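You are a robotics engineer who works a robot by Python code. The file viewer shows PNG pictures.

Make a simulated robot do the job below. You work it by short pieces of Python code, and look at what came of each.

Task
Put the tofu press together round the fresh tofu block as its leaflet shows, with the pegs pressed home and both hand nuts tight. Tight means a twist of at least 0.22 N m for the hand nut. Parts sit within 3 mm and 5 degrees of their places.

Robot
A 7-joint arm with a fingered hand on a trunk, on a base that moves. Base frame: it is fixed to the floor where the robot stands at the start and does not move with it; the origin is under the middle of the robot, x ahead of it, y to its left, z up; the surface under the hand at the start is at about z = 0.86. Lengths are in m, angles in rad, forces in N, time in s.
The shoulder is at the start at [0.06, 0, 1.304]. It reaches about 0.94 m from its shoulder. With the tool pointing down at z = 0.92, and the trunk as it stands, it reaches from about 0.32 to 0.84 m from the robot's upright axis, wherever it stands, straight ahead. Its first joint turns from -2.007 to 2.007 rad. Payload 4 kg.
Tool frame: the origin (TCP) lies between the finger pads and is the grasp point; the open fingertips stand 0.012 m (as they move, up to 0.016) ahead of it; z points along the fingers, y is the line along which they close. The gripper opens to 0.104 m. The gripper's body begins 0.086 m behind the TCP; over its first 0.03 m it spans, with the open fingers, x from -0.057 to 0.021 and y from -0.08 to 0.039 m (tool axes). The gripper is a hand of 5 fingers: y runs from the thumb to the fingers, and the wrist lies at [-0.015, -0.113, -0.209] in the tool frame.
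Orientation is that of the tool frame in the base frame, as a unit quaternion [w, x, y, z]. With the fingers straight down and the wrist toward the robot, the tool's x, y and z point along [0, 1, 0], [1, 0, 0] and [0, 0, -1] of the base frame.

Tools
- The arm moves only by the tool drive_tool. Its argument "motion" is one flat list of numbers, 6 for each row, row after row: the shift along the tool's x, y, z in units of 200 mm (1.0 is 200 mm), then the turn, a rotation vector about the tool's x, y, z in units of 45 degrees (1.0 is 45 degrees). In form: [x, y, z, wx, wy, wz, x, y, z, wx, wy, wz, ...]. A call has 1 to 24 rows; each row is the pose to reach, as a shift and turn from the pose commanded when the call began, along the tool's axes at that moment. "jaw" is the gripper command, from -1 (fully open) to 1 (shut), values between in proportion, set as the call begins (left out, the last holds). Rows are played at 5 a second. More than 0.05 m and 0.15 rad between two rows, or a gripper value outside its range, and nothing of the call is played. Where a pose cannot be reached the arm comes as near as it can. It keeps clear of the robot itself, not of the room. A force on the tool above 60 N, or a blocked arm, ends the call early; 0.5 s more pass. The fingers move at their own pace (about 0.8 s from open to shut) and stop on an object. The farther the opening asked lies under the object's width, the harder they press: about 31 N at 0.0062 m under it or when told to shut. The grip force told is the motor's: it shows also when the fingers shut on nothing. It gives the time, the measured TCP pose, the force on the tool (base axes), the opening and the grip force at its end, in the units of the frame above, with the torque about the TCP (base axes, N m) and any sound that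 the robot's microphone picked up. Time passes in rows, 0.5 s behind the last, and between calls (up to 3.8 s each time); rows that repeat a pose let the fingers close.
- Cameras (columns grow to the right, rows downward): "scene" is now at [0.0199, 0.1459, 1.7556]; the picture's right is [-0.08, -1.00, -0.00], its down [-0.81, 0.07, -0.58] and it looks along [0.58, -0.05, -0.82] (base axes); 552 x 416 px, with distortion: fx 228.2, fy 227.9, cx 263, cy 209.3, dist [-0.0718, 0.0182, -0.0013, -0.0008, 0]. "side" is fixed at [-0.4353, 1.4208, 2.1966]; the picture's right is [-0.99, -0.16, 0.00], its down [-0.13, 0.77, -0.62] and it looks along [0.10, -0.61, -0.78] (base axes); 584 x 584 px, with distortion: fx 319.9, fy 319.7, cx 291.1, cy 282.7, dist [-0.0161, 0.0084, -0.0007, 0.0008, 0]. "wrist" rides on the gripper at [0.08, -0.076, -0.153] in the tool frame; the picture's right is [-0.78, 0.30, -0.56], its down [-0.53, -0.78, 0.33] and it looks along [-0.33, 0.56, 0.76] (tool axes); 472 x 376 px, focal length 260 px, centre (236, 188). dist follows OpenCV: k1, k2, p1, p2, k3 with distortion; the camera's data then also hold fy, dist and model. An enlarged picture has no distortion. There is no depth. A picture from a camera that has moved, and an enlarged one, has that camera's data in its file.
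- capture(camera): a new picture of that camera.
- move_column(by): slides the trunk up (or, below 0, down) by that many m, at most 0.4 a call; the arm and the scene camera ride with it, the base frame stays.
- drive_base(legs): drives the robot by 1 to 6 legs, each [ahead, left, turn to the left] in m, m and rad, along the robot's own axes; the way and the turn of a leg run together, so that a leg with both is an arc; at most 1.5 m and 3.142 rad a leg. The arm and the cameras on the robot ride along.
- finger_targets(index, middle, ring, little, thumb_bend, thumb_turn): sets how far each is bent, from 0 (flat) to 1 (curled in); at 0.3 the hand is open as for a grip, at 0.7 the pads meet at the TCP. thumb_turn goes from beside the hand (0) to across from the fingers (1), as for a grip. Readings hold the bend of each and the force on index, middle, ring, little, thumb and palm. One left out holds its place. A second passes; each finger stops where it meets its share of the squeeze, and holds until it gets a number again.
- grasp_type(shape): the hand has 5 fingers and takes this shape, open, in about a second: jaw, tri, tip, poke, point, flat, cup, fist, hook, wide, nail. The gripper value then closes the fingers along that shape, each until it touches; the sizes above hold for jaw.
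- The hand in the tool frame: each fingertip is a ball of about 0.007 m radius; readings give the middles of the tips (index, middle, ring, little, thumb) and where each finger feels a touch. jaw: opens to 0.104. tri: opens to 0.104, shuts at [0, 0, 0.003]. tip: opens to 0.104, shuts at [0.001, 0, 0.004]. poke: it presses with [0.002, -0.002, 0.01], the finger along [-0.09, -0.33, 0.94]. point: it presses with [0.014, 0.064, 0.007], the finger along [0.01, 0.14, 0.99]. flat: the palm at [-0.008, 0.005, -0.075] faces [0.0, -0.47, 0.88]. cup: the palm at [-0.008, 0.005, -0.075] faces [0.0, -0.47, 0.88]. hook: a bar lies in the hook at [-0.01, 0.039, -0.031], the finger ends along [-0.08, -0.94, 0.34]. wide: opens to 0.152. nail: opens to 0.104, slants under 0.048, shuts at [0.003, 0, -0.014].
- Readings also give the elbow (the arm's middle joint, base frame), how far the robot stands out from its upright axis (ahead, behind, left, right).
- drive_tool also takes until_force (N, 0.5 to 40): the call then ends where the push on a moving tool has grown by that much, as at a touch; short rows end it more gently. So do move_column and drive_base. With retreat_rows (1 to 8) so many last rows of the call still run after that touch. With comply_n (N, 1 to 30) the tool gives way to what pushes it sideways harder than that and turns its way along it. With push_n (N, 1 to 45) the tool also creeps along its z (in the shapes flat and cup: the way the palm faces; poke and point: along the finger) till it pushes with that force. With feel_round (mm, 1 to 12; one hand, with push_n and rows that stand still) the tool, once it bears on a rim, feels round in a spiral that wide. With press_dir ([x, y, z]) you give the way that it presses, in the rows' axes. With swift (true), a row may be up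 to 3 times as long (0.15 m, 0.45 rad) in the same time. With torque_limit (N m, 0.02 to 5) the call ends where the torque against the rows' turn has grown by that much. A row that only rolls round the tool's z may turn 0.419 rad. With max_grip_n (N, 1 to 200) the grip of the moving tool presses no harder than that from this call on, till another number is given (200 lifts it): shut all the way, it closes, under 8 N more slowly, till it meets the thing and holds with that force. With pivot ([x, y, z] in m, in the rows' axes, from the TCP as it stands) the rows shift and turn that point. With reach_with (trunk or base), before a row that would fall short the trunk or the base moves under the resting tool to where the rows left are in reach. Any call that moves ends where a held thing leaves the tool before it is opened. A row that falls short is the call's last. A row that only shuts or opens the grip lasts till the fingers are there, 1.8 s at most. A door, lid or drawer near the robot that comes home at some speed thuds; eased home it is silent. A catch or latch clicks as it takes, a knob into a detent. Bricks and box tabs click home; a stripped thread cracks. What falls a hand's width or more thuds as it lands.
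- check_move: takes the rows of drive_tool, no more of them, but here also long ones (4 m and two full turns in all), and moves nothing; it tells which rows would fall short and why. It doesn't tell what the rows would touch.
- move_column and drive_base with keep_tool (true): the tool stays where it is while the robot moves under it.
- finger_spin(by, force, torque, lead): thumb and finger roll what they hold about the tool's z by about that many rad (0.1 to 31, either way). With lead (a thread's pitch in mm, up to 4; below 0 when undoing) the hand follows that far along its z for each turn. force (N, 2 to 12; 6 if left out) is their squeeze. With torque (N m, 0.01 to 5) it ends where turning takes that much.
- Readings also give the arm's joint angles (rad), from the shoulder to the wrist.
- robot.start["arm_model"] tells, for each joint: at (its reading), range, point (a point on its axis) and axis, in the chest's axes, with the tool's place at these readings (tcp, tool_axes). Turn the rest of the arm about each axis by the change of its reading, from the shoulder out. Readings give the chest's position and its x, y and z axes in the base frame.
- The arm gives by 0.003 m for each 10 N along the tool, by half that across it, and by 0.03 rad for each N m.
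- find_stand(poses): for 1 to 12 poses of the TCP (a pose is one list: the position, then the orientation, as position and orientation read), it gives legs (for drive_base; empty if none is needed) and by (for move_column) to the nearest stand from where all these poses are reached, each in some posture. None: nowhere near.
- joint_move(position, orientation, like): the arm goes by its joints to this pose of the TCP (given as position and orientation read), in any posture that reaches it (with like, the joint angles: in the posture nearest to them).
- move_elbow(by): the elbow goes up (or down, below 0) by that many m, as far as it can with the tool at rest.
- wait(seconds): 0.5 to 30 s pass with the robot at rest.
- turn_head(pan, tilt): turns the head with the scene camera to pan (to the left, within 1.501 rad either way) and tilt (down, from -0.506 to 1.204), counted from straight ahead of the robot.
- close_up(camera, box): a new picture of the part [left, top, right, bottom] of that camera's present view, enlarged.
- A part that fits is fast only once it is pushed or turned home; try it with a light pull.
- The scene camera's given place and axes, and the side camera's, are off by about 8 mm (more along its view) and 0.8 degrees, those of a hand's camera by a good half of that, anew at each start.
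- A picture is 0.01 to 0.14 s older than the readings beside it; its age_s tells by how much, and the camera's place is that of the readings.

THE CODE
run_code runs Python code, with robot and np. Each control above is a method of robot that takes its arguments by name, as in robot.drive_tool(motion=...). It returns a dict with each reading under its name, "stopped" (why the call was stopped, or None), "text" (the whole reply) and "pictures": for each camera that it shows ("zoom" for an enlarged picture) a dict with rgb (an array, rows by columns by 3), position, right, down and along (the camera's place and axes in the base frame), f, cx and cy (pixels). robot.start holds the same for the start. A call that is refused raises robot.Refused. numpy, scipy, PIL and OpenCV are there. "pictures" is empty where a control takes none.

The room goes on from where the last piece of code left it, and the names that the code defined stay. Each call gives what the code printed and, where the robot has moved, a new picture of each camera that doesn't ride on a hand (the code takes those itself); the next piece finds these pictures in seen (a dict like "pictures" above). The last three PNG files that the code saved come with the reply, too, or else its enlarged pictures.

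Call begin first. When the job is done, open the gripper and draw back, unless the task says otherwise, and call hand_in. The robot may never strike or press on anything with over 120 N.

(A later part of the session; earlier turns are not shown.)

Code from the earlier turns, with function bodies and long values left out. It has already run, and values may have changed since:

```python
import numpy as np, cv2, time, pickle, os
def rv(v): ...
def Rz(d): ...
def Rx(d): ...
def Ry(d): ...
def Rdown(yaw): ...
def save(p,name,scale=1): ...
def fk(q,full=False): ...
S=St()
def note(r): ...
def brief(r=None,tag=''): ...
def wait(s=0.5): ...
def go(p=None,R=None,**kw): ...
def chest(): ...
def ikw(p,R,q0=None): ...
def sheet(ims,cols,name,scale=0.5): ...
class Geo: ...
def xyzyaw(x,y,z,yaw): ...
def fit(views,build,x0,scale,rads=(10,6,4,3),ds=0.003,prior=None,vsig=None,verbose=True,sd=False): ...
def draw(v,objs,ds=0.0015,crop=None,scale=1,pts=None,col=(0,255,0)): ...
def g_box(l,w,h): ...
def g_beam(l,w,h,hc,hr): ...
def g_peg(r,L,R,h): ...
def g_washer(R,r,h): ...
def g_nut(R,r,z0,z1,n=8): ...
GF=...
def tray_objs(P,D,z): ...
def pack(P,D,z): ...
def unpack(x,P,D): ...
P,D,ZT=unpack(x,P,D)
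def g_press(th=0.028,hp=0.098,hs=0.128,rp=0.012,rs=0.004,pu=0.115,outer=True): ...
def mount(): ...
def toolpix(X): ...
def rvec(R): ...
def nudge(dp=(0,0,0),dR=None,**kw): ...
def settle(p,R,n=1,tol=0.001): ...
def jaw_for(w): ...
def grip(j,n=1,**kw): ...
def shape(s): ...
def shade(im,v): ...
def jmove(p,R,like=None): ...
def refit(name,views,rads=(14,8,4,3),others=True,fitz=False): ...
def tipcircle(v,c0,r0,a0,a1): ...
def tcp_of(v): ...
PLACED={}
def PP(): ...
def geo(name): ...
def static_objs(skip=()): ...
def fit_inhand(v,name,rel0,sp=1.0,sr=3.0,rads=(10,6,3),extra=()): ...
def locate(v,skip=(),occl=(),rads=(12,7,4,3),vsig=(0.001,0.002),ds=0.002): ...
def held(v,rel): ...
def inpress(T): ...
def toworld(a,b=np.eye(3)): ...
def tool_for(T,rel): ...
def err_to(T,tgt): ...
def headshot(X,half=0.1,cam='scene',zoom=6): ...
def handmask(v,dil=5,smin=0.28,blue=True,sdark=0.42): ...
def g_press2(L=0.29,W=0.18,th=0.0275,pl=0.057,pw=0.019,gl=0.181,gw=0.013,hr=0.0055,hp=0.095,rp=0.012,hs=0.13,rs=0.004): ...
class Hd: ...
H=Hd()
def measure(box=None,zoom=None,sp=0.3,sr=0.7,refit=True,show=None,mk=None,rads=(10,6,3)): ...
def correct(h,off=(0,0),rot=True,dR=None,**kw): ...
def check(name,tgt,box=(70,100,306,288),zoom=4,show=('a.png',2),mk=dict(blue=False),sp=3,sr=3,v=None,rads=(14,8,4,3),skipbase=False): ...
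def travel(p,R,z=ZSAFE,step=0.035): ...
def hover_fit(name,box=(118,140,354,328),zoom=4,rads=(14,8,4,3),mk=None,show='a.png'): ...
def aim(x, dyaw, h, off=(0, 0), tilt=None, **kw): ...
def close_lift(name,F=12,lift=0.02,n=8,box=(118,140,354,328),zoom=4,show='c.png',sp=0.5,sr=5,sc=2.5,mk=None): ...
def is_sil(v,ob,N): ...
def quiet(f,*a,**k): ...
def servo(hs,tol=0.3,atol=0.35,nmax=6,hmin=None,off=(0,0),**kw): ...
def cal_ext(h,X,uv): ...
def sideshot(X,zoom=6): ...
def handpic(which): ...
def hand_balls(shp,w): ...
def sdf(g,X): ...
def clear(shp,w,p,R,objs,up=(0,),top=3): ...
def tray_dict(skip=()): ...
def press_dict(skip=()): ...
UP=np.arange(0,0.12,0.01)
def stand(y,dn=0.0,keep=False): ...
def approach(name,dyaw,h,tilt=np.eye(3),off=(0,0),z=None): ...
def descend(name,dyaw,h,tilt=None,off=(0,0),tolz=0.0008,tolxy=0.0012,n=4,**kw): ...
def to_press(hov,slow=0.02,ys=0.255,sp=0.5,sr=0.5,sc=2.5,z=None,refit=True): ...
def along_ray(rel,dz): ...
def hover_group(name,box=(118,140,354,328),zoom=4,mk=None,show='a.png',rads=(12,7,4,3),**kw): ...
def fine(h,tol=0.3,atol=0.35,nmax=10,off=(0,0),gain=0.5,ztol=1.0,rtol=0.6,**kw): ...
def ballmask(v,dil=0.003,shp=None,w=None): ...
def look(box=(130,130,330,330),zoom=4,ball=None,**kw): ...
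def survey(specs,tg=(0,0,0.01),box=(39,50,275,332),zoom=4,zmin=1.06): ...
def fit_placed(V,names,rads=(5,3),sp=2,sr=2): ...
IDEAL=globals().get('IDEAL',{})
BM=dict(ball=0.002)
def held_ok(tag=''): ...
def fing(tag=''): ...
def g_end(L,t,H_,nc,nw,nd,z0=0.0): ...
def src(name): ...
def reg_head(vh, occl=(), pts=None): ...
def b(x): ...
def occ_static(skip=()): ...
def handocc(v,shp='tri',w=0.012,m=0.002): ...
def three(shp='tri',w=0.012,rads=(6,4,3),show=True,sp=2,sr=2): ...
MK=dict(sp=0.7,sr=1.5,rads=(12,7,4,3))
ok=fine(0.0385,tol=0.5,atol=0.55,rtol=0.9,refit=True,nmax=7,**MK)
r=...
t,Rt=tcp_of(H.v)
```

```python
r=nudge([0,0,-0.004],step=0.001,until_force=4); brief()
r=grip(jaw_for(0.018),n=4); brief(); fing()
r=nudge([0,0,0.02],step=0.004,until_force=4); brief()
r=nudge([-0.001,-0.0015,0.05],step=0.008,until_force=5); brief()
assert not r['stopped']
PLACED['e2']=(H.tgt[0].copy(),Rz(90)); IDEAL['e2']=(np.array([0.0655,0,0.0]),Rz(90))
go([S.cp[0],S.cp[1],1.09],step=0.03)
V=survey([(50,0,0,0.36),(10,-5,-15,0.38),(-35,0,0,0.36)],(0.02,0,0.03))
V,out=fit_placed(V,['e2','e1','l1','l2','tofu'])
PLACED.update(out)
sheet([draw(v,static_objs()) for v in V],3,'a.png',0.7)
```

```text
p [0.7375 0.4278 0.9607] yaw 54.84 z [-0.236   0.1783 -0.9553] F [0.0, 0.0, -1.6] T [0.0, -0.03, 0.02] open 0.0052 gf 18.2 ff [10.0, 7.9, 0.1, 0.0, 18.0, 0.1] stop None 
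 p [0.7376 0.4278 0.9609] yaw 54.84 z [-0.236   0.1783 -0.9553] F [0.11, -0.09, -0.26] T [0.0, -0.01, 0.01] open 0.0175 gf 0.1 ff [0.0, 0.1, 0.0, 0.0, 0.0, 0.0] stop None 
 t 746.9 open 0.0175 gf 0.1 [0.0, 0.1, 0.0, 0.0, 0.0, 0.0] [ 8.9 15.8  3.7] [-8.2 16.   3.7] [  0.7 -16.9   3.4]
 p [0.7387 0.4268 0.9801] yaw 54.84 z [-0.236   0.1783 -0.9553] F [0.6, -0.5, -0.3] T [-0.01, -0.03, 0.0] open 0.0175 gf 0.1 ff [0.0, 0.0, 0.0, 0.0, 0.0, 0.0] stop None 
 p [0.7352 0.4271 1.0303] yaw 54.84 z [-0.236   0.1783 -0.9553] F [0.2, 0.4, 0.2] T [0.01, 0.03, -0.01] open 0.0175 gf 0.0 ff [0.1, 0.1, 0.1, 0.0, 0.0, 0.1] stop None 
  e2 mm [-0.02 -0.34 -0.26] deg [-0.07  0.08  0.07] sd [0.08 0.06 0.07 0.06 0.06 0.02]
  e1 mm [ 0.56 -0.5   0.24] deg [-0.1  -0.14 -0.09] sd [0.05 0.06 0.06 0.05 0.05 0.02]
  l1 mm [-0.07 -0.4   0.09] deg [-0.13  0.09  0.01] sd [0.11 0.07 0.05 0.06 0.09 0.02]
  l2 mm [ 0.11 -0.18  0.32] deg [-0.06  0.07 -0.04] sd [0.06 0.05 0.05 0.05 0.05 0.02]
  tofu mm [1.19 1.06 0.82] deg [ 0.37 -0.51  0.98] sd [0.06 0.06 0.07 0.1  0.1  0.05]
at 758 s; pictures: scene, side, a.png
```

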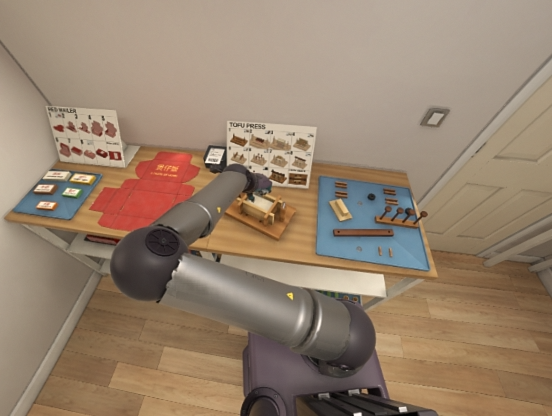

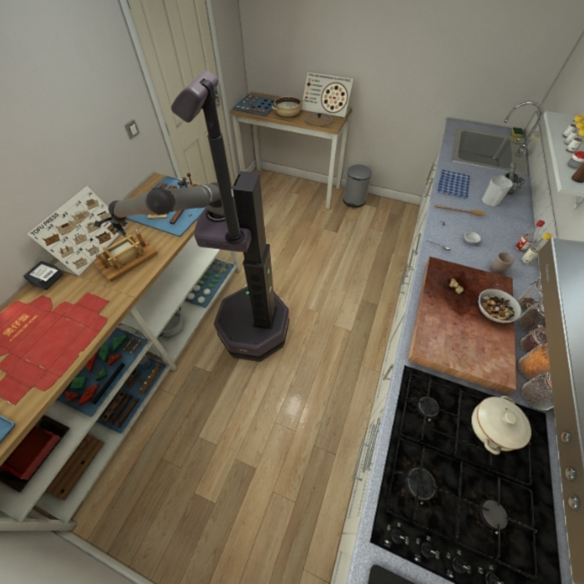

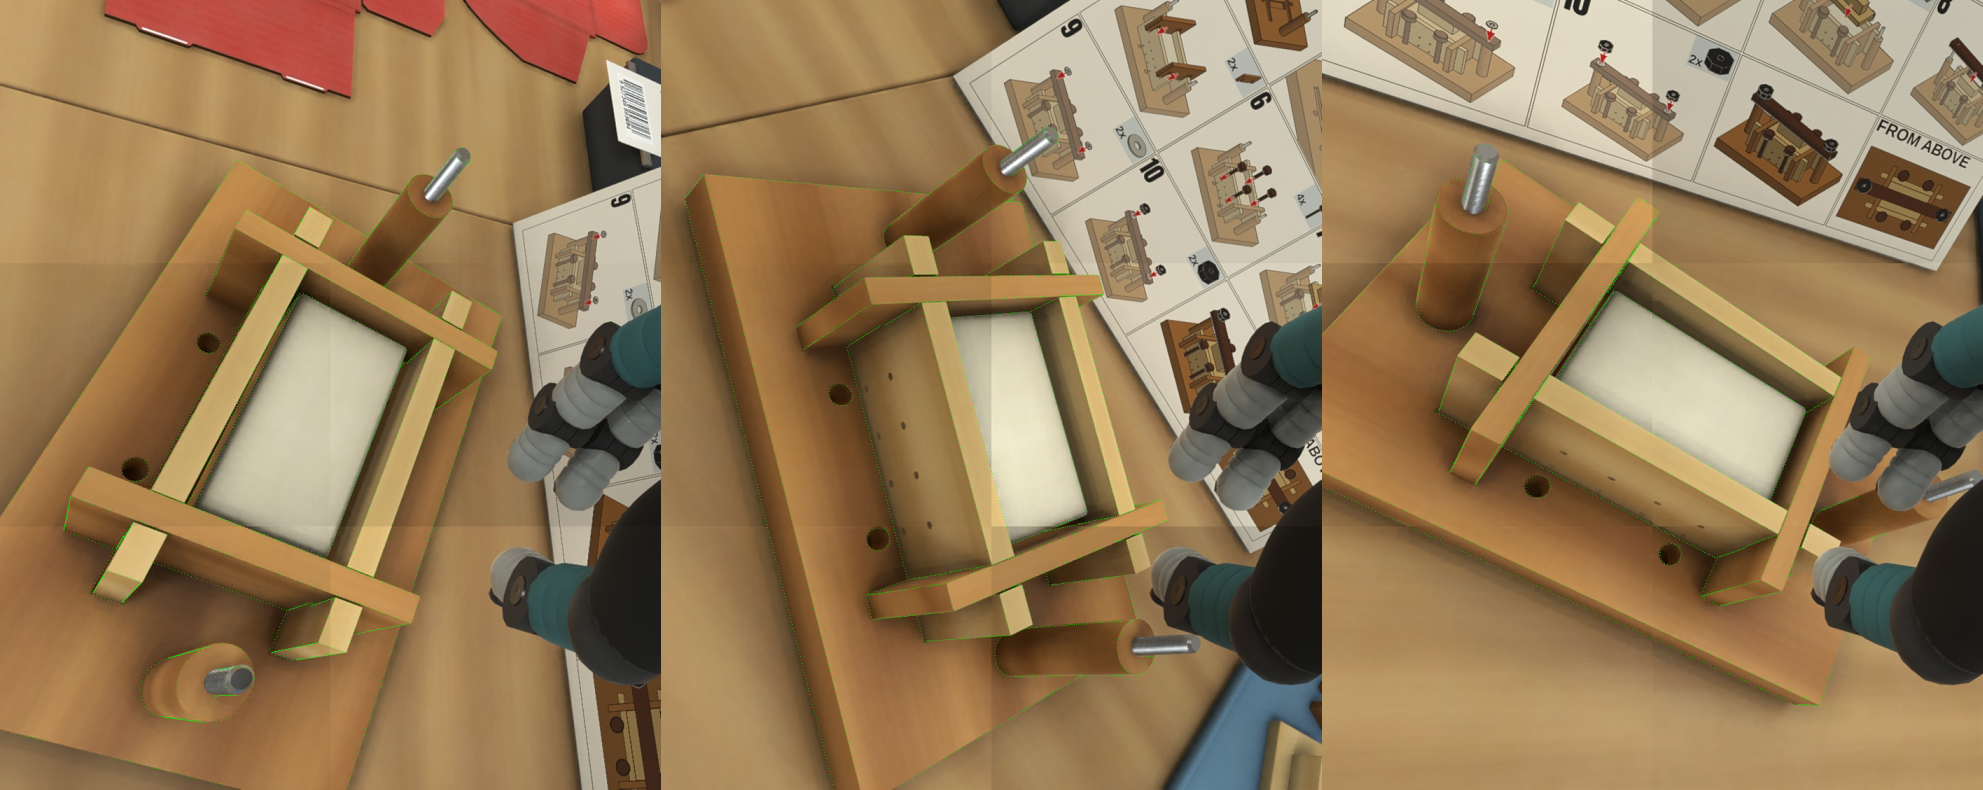

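```python
qn=np.array([0.609,0.953,0.778,1.77,-0.293,0.157,-0.958])
c,Rc=chest()
for hole in [(-0.036,-0.055),(0.036,-0.055)]:
    p=toworld((*hole,0.10))[0]
    for psi in (56,100,120,140,160,180,-160,-140,-124,-100,-80,-60):
        out=[]
        for q0 in (qn,np.array(S.last['joint angles']),np.array([0.3,1.0,0.5,1.3,0,1.0,-2]),np.array([0.3,1.0,0.5,1.3,0,1.0,2])):
            q,e,m=ikw(p,Rdown(psi),q0); out.append((e<1e-3,m,q))
        ok,m,q=max(out,key=lambda o:(o[0],o[1])); Pj=fk(q,True)[2]@Rc.T+c
        print(hole,psi,ok,round(m,2),q.round(2),'elbow',Pj[3].round(2),'wrist',Pj[5].round(2))
```

```text
(-0.036, -0.055) 56 True 1.28 [ 0.44  1.17  0.6   1.31  0.12  0.5  -1.32] elbow [0.41 0.13 1.42] wrist [0.66 0.22 1.2 ]
(-0.036, -0.055) 100 True 0.8 [ 0.37  1.4   0.76  0.84 -0.14  1.21 -1.8 ] elbow [0.44 0.14 1.35] wrist [0.75 0.21 1.2 ]
(-0.036, -0.055) 120 True 0.48 [ 0.24  1.49  0.75  0.55 -0.2   1.53 -2.06] elbow [0.46 0.18 1.31] wrist [0.79 0.23 1.2 ]
(-0.036, -0.055) 140 True 0.07 [ 0.04  1.65  0.61  0.1  -0.19  1.89 -2.39] elbow [0.47 0.25 1.26] wrist [0.81 0.26 1.2 ]
(-0.036, -0.055) 160 False 0.0 [-0.12  1.76  0.8   0.03 -0.55  2.01 -2.77] elbow [0.46 0.31 1.22] wrist [0.8  0.36 1.14]
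(-0.036, -0.055) 180 False 0.0 [-0.19  1.78  0.75  0.03 -0.7   2.01 -3.  ] elbow [0.46 0.33 1.21] wrist [0.79 0.4  1.13]
(-0.036, -0.055) -160 False 0.0 [-0.18  1.71  0.77  0.03 -0.9   2.01 -3.  ] elbow [0.46 0.33 1.23] wrist [0.8  0.4  1.18]
(-0.036, -0.055) -140 True 0.13 [-0.26  1.57 -0.4   0.27  0.08  1.88  2.58] elbow [0.46 0.35 1.28] wrist [0.79 0.4  1.2 ]
(-0.036, -0.055) -124 True 0.37 [-0.39  1.45 -0.55  0.56  0.1   1.64  2.32] elbow [0.44 0.4  1.32] wrist [0.77 0.42 1.2 ]
(-0.036, -0.055) -100 True 0.73 [-0.51  1.32 -0.55  0.9  -0.05  1.28  2.03] elbow [0.42 0.43 1.37] wrist [0.72 0.43 1.2 ]
(-0.036, -0.055) -80 True 1.04 [-0.53  1.2  -0.47  1.13 -0.24  0.97  1.87] elbow [0.4  0.43 1.41] wrist [0.68 0.43 1.2 ]
(-0.036, -0.055) -60 True 1.26 [-0.52  1.11 -0.4   1.32 -0.45  0.68  1.74] elbow [0.39 0.42 1.44] wrist [0.65 0.41 1.2 ]
(0.036, -0.055) 56 True 1.09 [ 0.25  1.22  0.53  1.12  0.15  0.54 -1.23] elbow [0.44 0.18 1.4 ] wrist [0.71 0.28 1.2 ]
(0.036, -0.055) 100 True 0.47 [ 0.15  1.49  0.67  0.51 -0.04  1.32 -1.77] elbow [0.46 0.21 1.31] wrist [0.79 0.27 1.2 ]
(0.036, -0.055) 120 False 0.0 [-0.12  1.76  0.88  0.03 -0.31  1.88 -2.09] elbow [0.46 0.31 1.22] wrist [0.8  0.36 1.15]
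(0.036, -0.055) 140 False 0.0 [-0.27  1.84  0.92  0.03 -0.46  2.01 -2.48] elbow [0.44 0.36 1.19] wrist [0.76 0.45 1.09]
(0.036, -0.055) 160 False 0.0 [-0.35  1.89  0.87  0.03 -0.59  2.01 -2.86] elbow [0.43 0.38 1.17] wrist [0.74 0.5  1.06]
(0.036, -0.055) 180 False 0.0 [-0.41  1.91  0.81  0.03 -0.76  2.01 -3.  ] elbow [0.42 0.4  1.17] wrist [0.72 0.53 1.04]
(0.036, -0.055) -160 False 0.0 [-0.42  1.88  0.74  0.03 -0.93  2.01 -3.  ] elbow [0.42 0.4  1.18] wrist [0.72 0.54 1.06]
(0.036, -0.055) -140 False 0.0 [-0.4   1.8   0.7   0.03 -1.07  2.01 -3.  ] elbow [0.43 0.4  1.2 ] wrist [0.74 0.53 1.11]
(0.036, -0.055) -124 False 0.0 [-0.46  1.83  0.84  0.03  1.82 -2.01 -0.99] elbow [0.42 0.42 1.2 ] wrist [0.72 0.57 1.1 ]
(0.036, -0.055) -100 True 0.35 [-0.51  1.59 -0.98  0.38  0.42  1.59  1.98] elbow [0.43 0.43 1.28] wrist [0.76 0.49 1.2 ]
(0.036, -0.055) -80 True 0.74 [-0.69  1.5  -1.02  0.77  0.43  1.22  1.64] elbow [0.39 0.49 1.31] wrist [0.72 0.49 1.2 ]
(0.036, -0.055) -60 True 0.99 [-0.81  1.48 -1.12  1.03  0.62  0.91  1.22] elbow [0.36 0.52 1.31] wrist [0.69 0.47 1.2 ]
at 758 s; pictures: none, as the robot has not moved
```

```python
go([0.66,0.25,1.17],Rdown(-14),step=0.035)
r=note(robot.move_elbow(by=0.15)); print(r['elbow'],r['joint angles'])
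stand(0.05)
grip(jaw_for(0.055),n=2)
for k in ('p1','p2','p3','p4'): P[k][2]=75.66
p,R=approach('p1',-90,0.10,z=1.12)
print(S.last['joint angles'],S.last['elbow'])
print(clear('tri',0.055,p,R,tray_dict(),UP,top=4))
go([p[0],p[1],p[2]+0.07],hold=1,step=0.02)
v=look((79,150,315,376),4,**BM); save(draw(v,tray_objs(P,D,ZT)),'a.png'); brief()
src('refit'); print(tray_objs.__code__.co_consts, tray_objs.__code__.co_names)
```

```text
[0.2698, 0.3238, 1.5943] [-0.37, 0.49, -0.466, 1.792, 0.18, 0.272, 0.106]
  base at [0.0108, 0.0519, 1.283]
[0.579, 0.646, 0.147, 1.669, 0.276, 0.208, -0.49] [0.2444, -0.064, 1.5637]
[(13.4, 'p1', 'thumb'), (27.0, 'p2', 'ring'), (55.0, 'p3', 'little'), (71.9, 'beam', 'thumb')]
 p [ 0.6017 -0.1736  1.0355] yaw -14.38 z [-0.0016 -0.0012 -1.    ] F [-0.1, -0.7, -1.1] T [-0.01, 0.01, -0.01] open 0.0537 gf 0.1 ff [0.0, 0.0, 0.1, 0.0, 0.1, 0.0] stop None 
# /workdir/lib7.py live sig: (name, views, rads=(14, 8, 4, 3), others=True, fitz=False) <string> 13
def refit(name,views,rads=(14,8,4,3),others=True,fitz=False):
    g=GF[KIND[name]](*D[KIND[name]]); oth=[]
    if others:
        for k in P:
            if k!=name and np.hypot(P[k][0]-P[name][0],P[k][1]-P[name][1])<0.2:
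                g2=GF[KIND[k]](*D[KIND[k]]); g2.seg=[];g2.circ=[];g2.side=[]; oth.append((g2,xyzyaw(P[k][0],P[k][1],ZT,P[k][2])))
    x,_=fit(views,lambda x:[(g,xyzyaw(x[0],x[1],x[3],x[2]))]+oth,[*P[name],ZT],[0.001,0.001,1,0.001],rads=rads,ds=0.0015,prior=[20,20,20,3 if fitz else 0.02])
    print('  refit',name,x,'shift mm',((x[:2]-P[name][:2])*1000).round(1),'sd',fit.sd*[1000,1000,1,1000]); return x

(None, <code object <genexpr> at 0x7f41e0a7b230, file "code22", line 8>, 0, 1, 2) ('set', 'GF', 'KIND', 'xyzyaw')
at 769 s; pictures: scene, side, a.png
```

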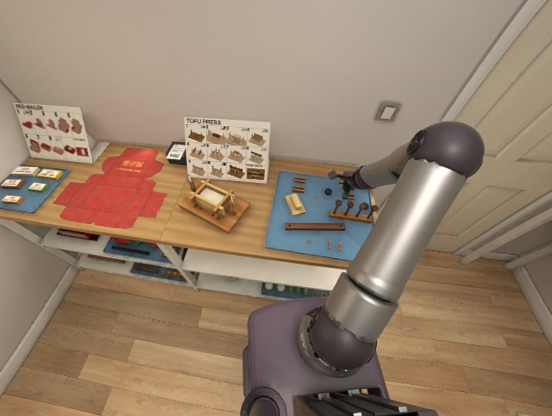

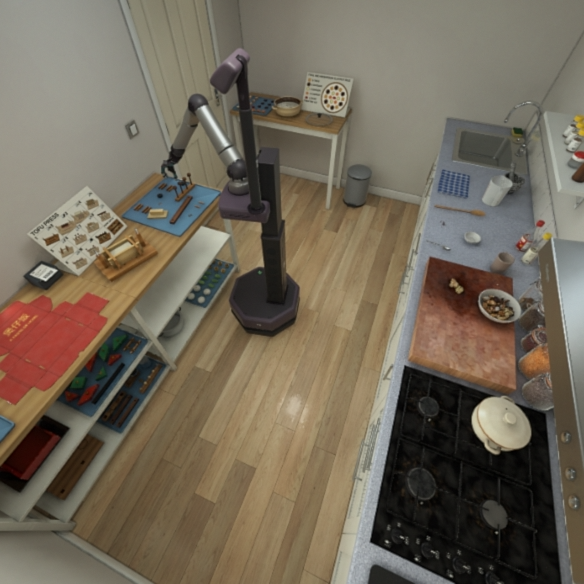

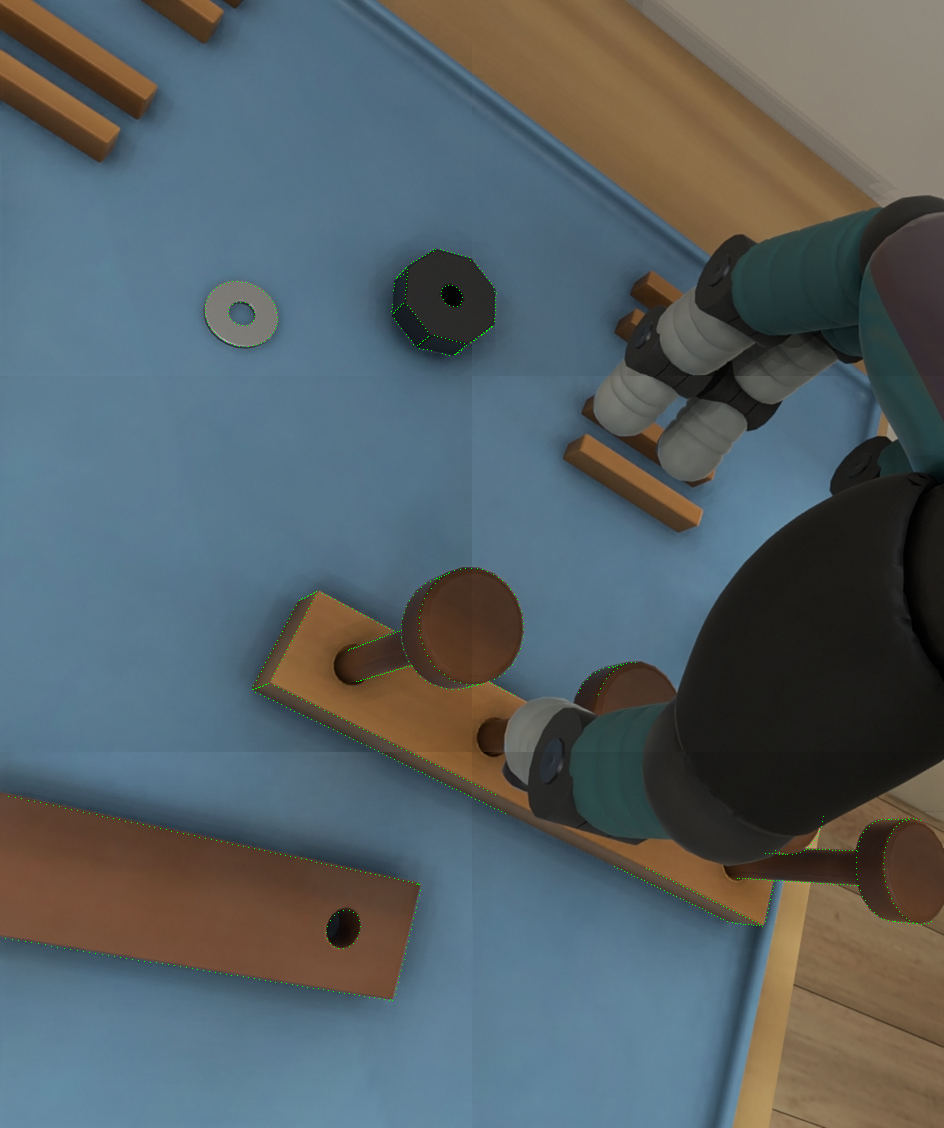

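```python
def tray_locate(v,skip=(),rads=(10,6,3)):
    names=[k for k in P if k not in skip]; objs=[(geo(k),xyzyaw(P[k][0],P[k][1],ZT,P[k][2])) for k in names]
    oc=[]
    for k in skip:
        if k in P:
            g=geo(k); g2=Geo(); g2.box=g.box; g2.cyl=g.cyl; oc.append((g2,xyzyaw(P[k][0],P[k][1],ZT,P[k][2])))
    x,V=fit([v],lambda x:objs+oc,[0],[1],rads=rads,ds=0.0015,vsig=(0.002,0.002)); print('  tray corr',fit.E.round(2)); return V[0]
def peg_fit(name,box=(79,170,315,358),show='a.png'):
    v=look(box,4,**BM); vl=tray_locate(v,skip=(name,)); g=geo(name)
    oc=[]
    for k in P:
        if k!=name:
            g1=geo(k); g2=Geo(); g2.box=g1.box; g2.cyl=g1.cyl; oc.append((g2,xyzyaw(P[k][0],P[k][1],ZT,P[k][2])))
    b=lambda x:[(g,(np.array([x[0],x[1],ZT]),Rx(x[2])@Ry(x[3])))]+oc
    x,_=fit([vl],b,[P[name][0],P[name][1],0,0],[0.001,0.001,1,1],rads=(10,6,3),ds=0.001,prior=[2,2,2,2])
    T=b(x)[0][1]; hd=T[0]+T[1]@[0,0,0.0968]; t,Rt=tcp_of(vl); H.v=vl; H.T=T
    print('  peg',x.round(4),'head',hd.round(4),'head in tool',(Rt.T@(hd-t)*1000).round(2))
    if show: save(draw(vl,[b(x)[0]]+[(geo(k),xyzyaw(P[k][0],P[k][1],ZT,P[k][2])) for k in P if k!=name]),show)
    return hd
def peg_aim(hd,R,dz=0.0,**kw):
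    t,Rt=tcp_of(H.v); p=hd-R@[0,-0.0008,0.0035]+[0,0,dz]; kw.setdefault('step',0.004); kw.setdefault('hold',1)
    return nudge(p-t,R@Rt.T,**kw)
R=Rdown(-14.34)
hd=peg_fit('p1'); peg_aim(hd,R,0.02,step=0.01)
hd=peg_fit('p1'); peg_aim(hd,R,0.0); hd=peg_fit('p1'); brief(); fing()
```

```text
fit: n 786 median px 0.29 in 1px 0.94
  tray corr [[-0.34  0.06  0.39 -0.56 -0.13  1.2 ]]
  fit: n 239 median px 0.31 in 1px 0.86
  peg [ 0.5995 -0.1709  1.422   0.7376] head [ 0.6007 -0.1733  0.9628] head in tool [-2.12 -0.7  72.28]
  fit: n 526 median px 0.32 in 1px 0.95
  tray corr [[-0.51 -0.81  0.79 -1.66  0.48 -0.12]]
  fit: n 245 median px 0.33 in 1px 0.88
  peg [ 0.5995 -0.1712  1.2866  0.7485] head [ 0.6008 -0.1733  0.9628] head in tool [ 0.07  0.07 23.99]
  fit: n 515 median px 0.36 in 1px 0.96
  tray corr [[-0.49  0.01  0.57 -1.86 -0.2   0.87]]
  fit: n 233 median px 0.35 in 1px 0.93
  peg [ 0.6015 -0.1746 -0.8603 -0.4902] head [ 0.6007 -0.1732  0.9628] head in tool [-0.78 -0.06  3.23]
 p [ 0.6005 -0.1726  0.9663] yaw -14.38 z [ 0.  0. -1.] F [-0.3, 0.7, -0.7] T [-0.01, -0.02, 0.01] open 0.0537 gf 0.1 ff [0.0, 0.0, 0.1, 0.0, 0.0, 0.0] stop None 
 t 772.2 open 0.0537 gf 0.1 [0.0, 0.0, 0.1, 0.0, 0.0, 0.0] [ 8.7 35.9  3.8] [-8.8 34.4  3.8] [  0.3 -34.7   3.5]
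at 772 s; pictures: scene, side, a.png
```

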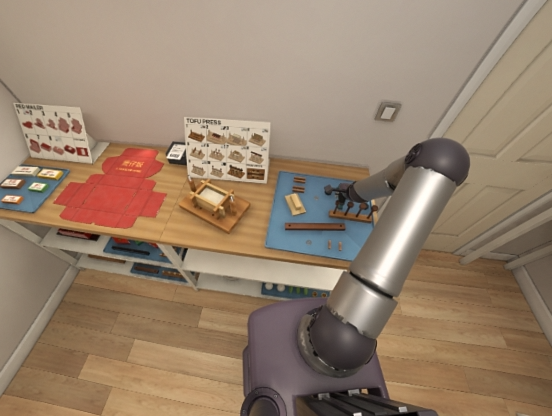

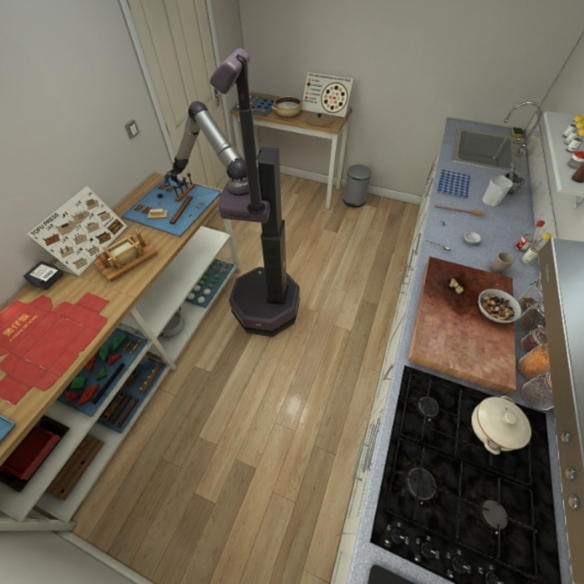

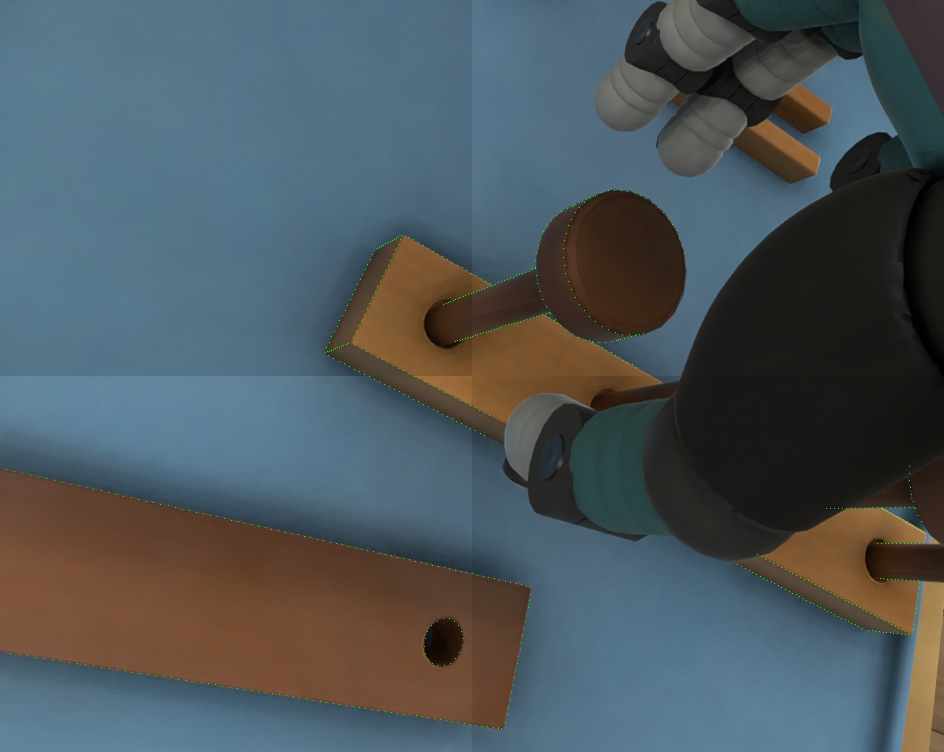

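```python
nudge(S.cR@[-0.0006,0,0],hold=1)
r=grip(1,n=8,max_grip_n=18); brief(); fing()
r=nudge([0,0,0.03],step=0.003,until_force=8); brief(); fing()
v=look((79,170,315,358),4,**BM); H.v=v
H.name='p1'; H.rel=(np.array([0,-0.0008,0.0035+0.0968]),np.diag([1.,-1,-1]))
H.rel=fit_inhand(v,'p1',H.rel,sp=2,sr=2,rads=(14,8,4,3)); print(H.rel)
save(draw(v,[(geo('p1'),held(v,H.rel))],scale=1.5),'a.png')
z=look((140,215,219,278),6,**BM); save(z,'b.png',2)
```

```text
p [ 0.602  -0.1739  0.9667] yaw -14.38 z [ 0.  0. -1.] F [0.04, -0.01, -0.03] T [-0.01, 0.04, -0.05] open 0.018 gf 15.8 ff [8.0, 7.0, 0.1, 0.0, 13.8, 0.0] stop None 
 t 776.3 open 0.018 gf 15.8 [8.0, 7.0, 0.1, 0.0, 13.8, 0.0] [ 8.6 17.4  4. ] [-10.7  14.5   4.6] [  0.  -19.9   3.4]
 p [ 0.601  -0.1742  0.996 ] yaw -14.38 z [ 0.  0. -1.] F [1.0, 0.4, 1.0] T [-0.01, 0.02, 0.01] open 0.0175 gf 18.3 ff [9.6, 9.4, 0.1, 0.1, 16.6, 0.0] stop None 
 t 778.7 open 0.0175 gf 18.3 [9.6, 9.4, 0.1, 0.1, 16.6, 0.0] [ 9.4 15.6  4. ] [-9.  13.   4.5] [  0.2 -20.3   3.1]
  fit: n 195 median px 0.14 in 1px 0.88
  in hand change mm [-0.89  0.91  1.2 ] deg [-0.71  0.8  -0.  ] sd [0.36 0.58 0.67 0.41 0.27 2.  ]
(array([ 0.0007, -0.0019,  0.0991]), array([[ 0.9999,  0.0001,  0.0155],
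       [-0.    , -0.9999,  0.0105],
       [ 0.0155, -0.0105, -0.9998]]))
at 779 s; pictures: scene, side, a.png, b.png
```

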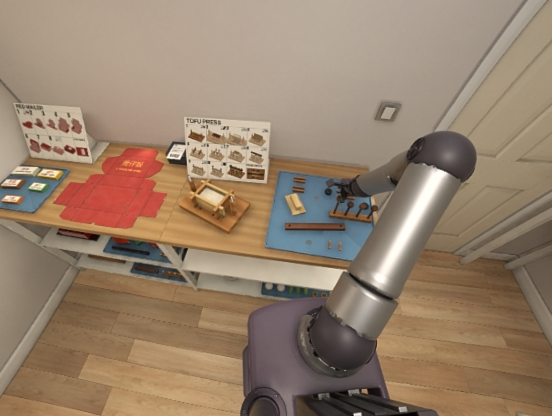

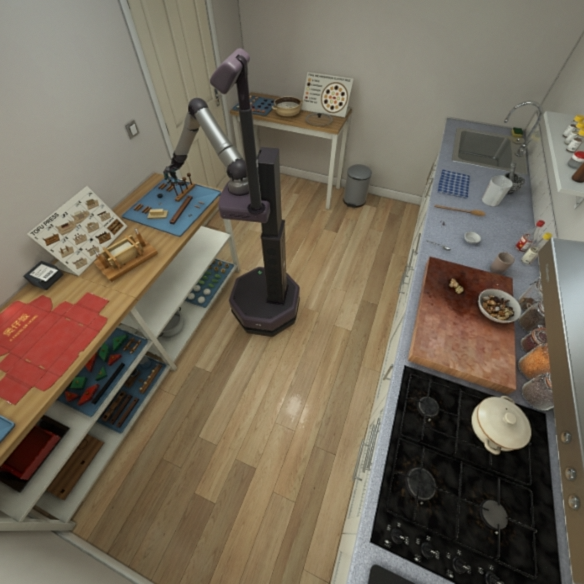

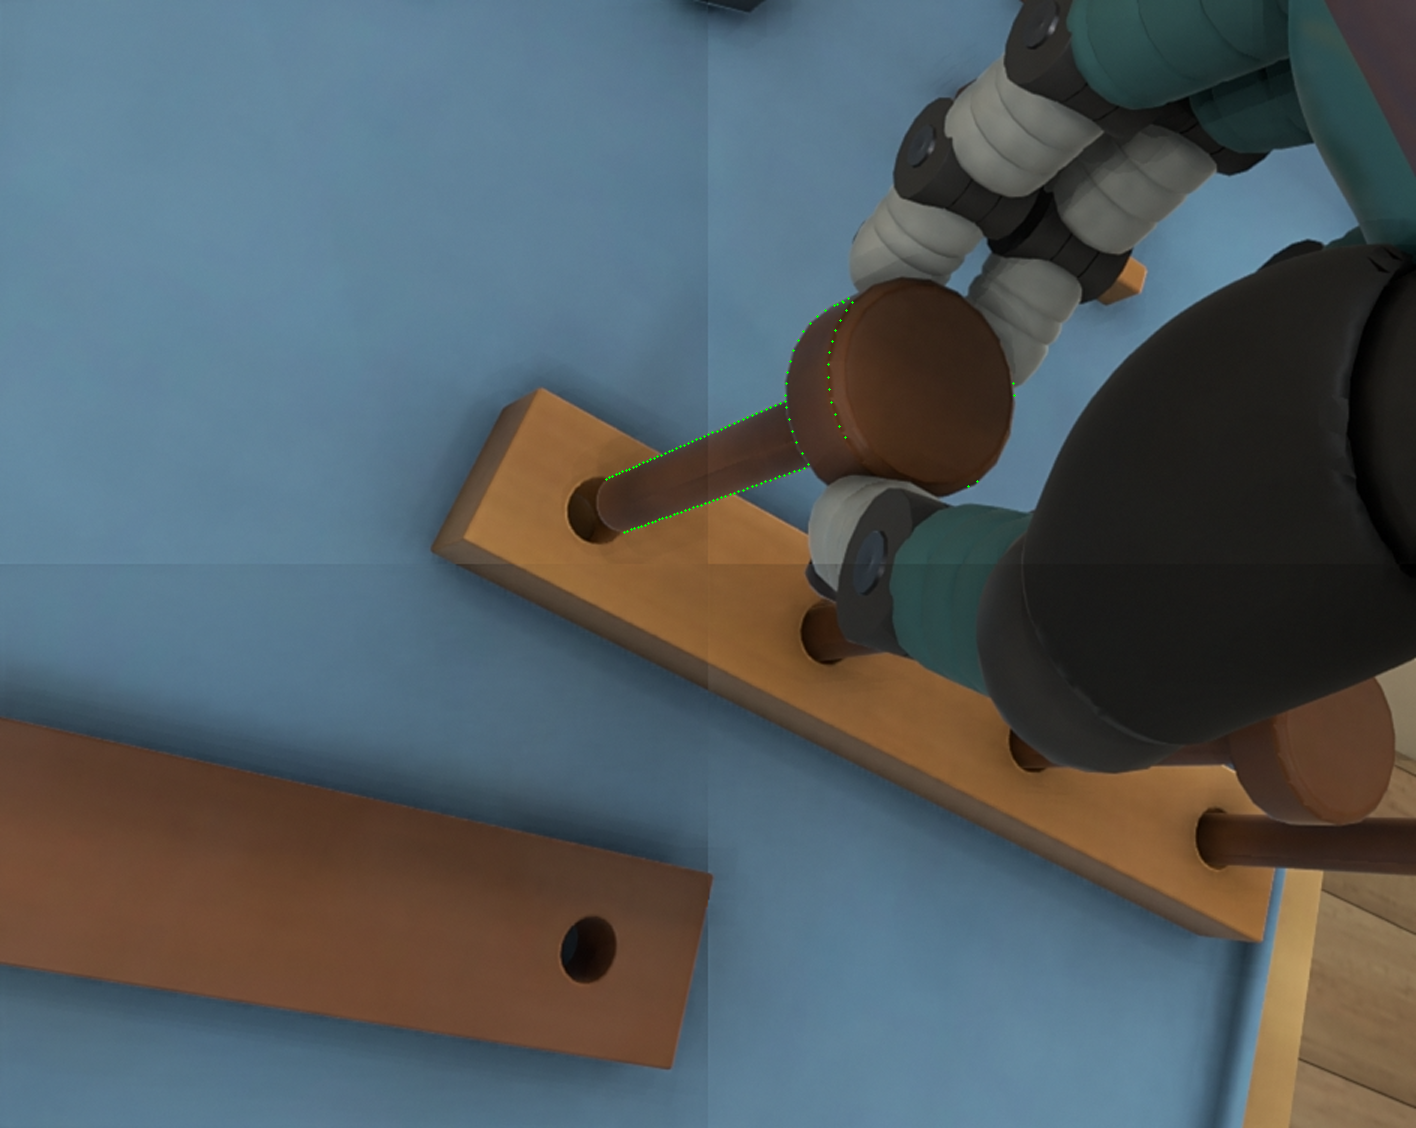

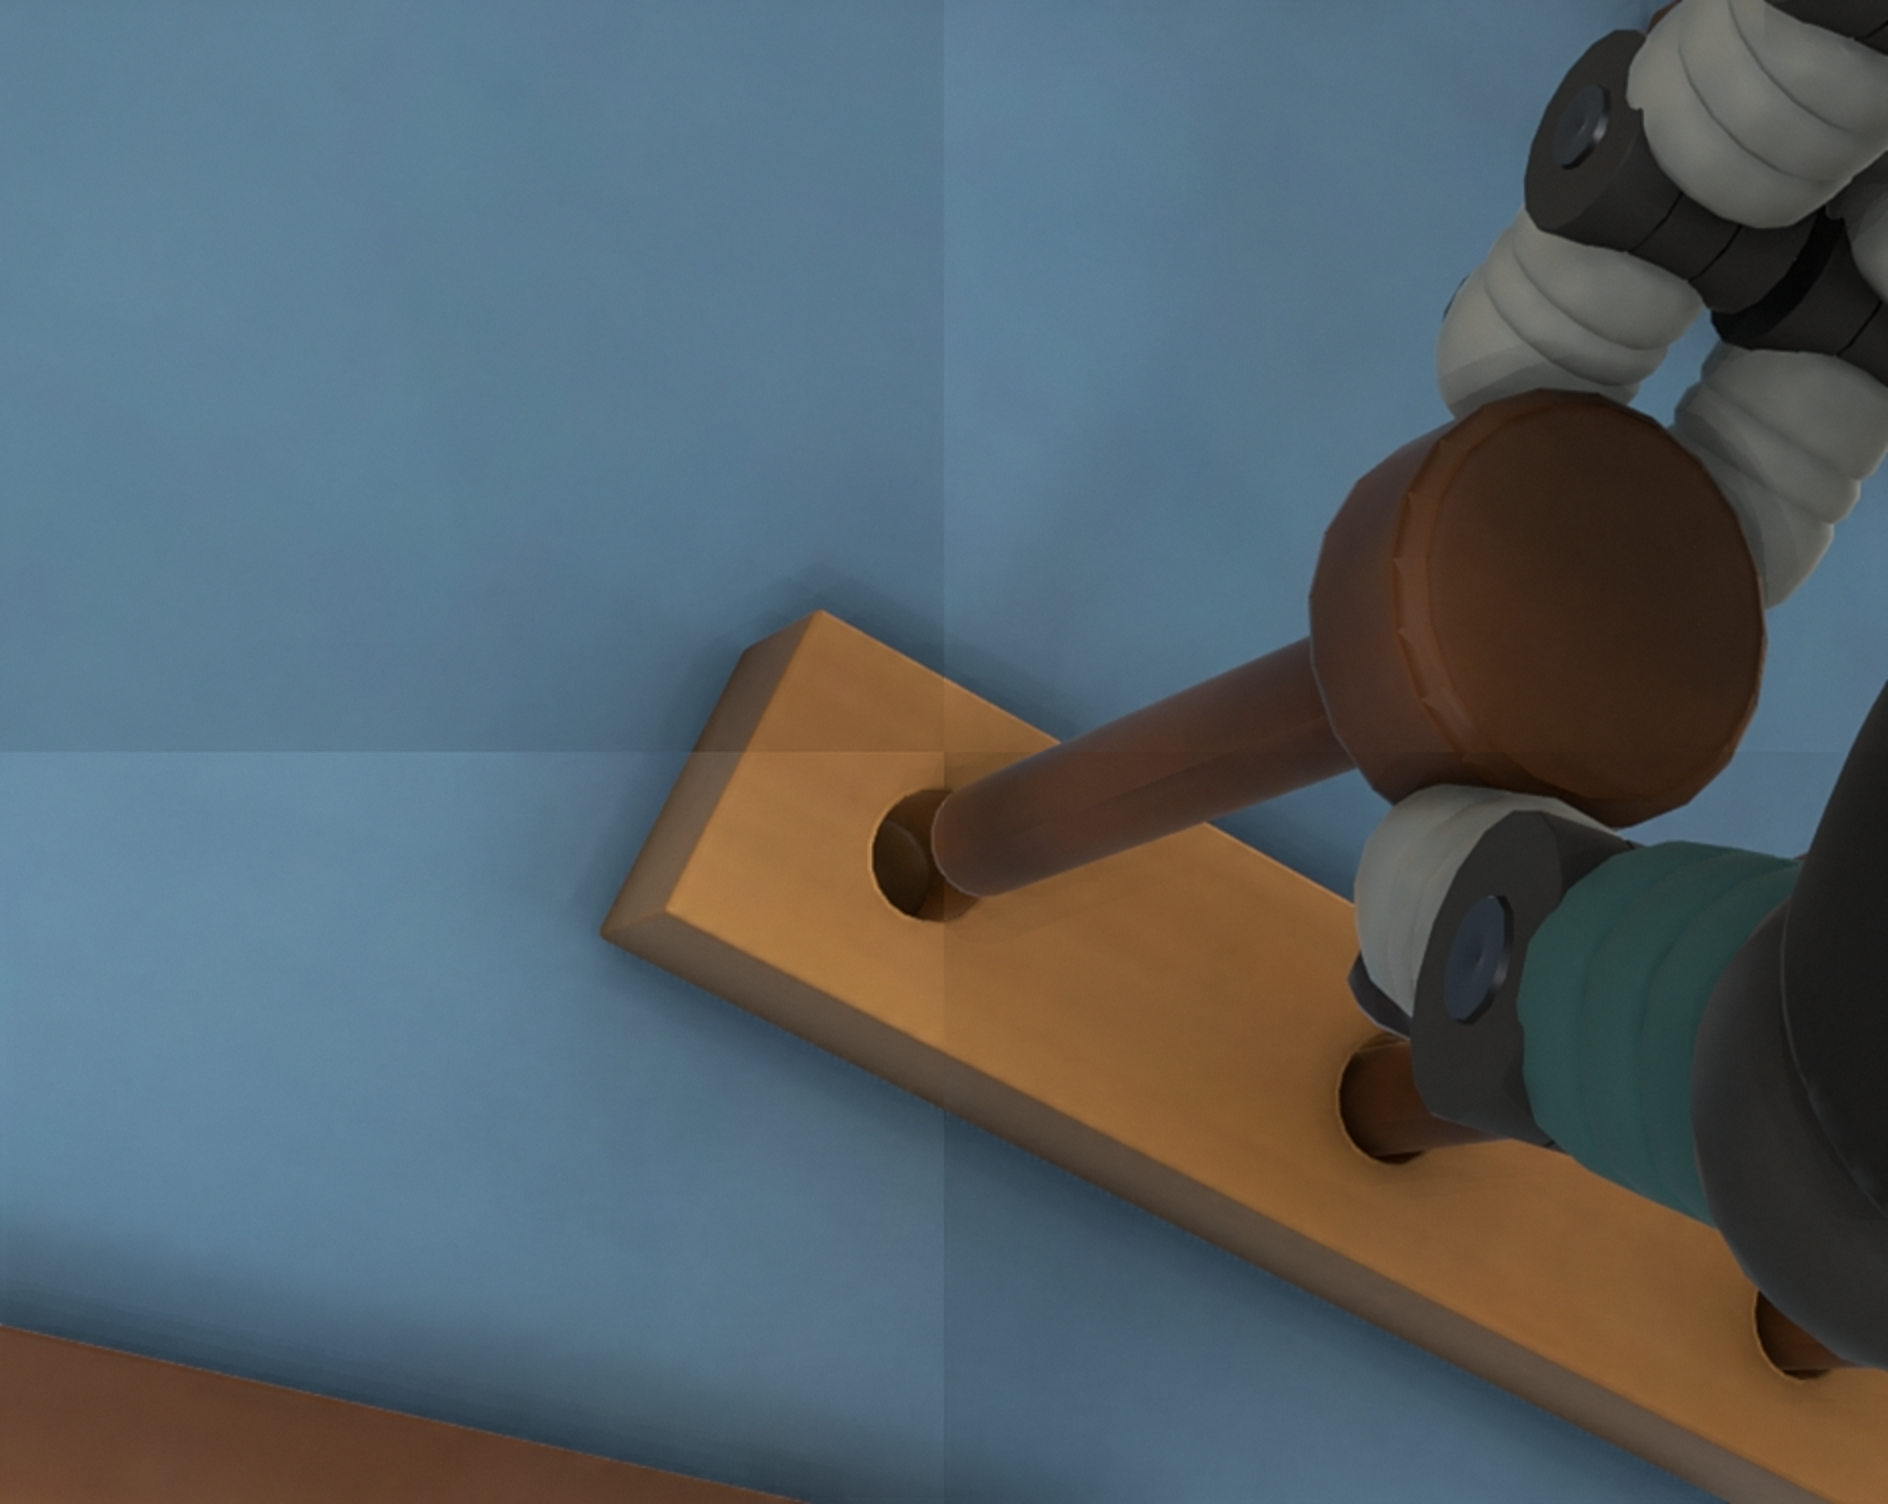

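```python
def g_peg(r,L,R,h):
    g=Geo(); g.add_cyl(0,0,r,0,L,top=False,bot=True); g.add_cyl(0,0,R,L,L+h); return g
GF['peg']=g_peg
H.box=(22,144,376,332); H.zoom=4; H.mk=BM
v=look((140,144,376,332),4,**BM); t,Rt=tcp_of(v); T0=held(v,H.rel); hd=T0[0]+T0[1]@[0,0,0.0968]
def b(x):
    R=rv(np.radians([x[3],x[4],0]))@T0[1]; L=0.0913+x[5]
    return [(g_peg(0.0049+x[6],L,0.0138,0.011),(hd+x[:3]-R@[0,0,L+0.0055],R))]
x,_=fit([v],b,np.zeros(7),[0.001]*3+[1,1,0.001,0.001],rads=(10,6,3),ds=0.0007,prior=[1,1,1,2,2,4,0.3]); print(x*[1000,1000,1000,1,1,1000,1000],fit.sd*[1000,1000,1000,1,1,1000,1000])
save(draw(v,b(x),scale=2,crop=[0]),'b.png')
D['peg']=np.array([0.0049+x[6],0.0913+x[5],0.0138,0.011]); T=b(x)[0][1]; H.rel=(Rt.T@(T[0]-t),Rt.T@T[1]); print(H.rel)
r=go([S.cp[0],S.cp[1],1.15],step=0.02,hold=1); held_ok(); P.pop('p1')
stand(0.255)
R=Rdown(35); p=toworld((0.036,0.060,0.09+0.099))[0]
travel(p,R,1.15); go(p,R,hold=1,step=0.02); brief()
H.tgt=(np.array([0.036,0.055,0.0]),np.eye(3))
quiet(measure,refit=True,sp=1,sr=1.5,rads=(12,7,4,3)); save(draw(H.v,static_objs()+[(geo('p1'),H.T)]),'a.png')
```

```text
fit: n 298 median px 0.14 in 1px 0.93
[-0.0316  0.066   0.4257  0.7452  0.482  -7.3463 -0.0726] [0.1662 0.2589 0.5235 0.3515 0.2134 1.4833 0.0263]
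(array([ 0.0018, -0.0029,  0.0913]), array([[ 1.    , -0.    ,  0.005 ],
       [-0.0001, -0.9998,  0.0219],
       [ 0.005 , -0.0219, -0.9997]]))
 p [ 0.6031 -0.1781  1.1482] yaw -14.38 z [-0.0016 -0.0012 -1.    ] F [-0.1, -0.9, -0.7] T [0.04, -0.01, -0.01] open 0.0174 gf 17.8 ff [9.6, 9.3, 0.1, 0.1, 16.5, 0.1] stop None 
  base at [0.0607, 0.264, 1.2835]
 p [0.6604 0.4422 1.0825] yaw 34.82 z [ 0.  0. -1.] F [0.4, 0.0, 0.2] T [-0.02, -0.04, 0.02] open 0.0174 gf 18.5 ff [10.2, 8.7, 0.1, 0.0, 16.8, 0.1] stop None 
  in hand change mm [-0.25  0.1  -0.84] deg [ 0.21  0.68 -0.02] sd [0.21 0.06 0.46 0.06 0.12 1.5 ]
  PART err mm [-2.18  8.66 97.69] deg [ 1.62  0.89 69.07] | tcp [0.6603 0.445  1.0808] cmd [0.661  0.4444 1.0799]
at 789 s; pictures: scene, side, b.png, a.png
```

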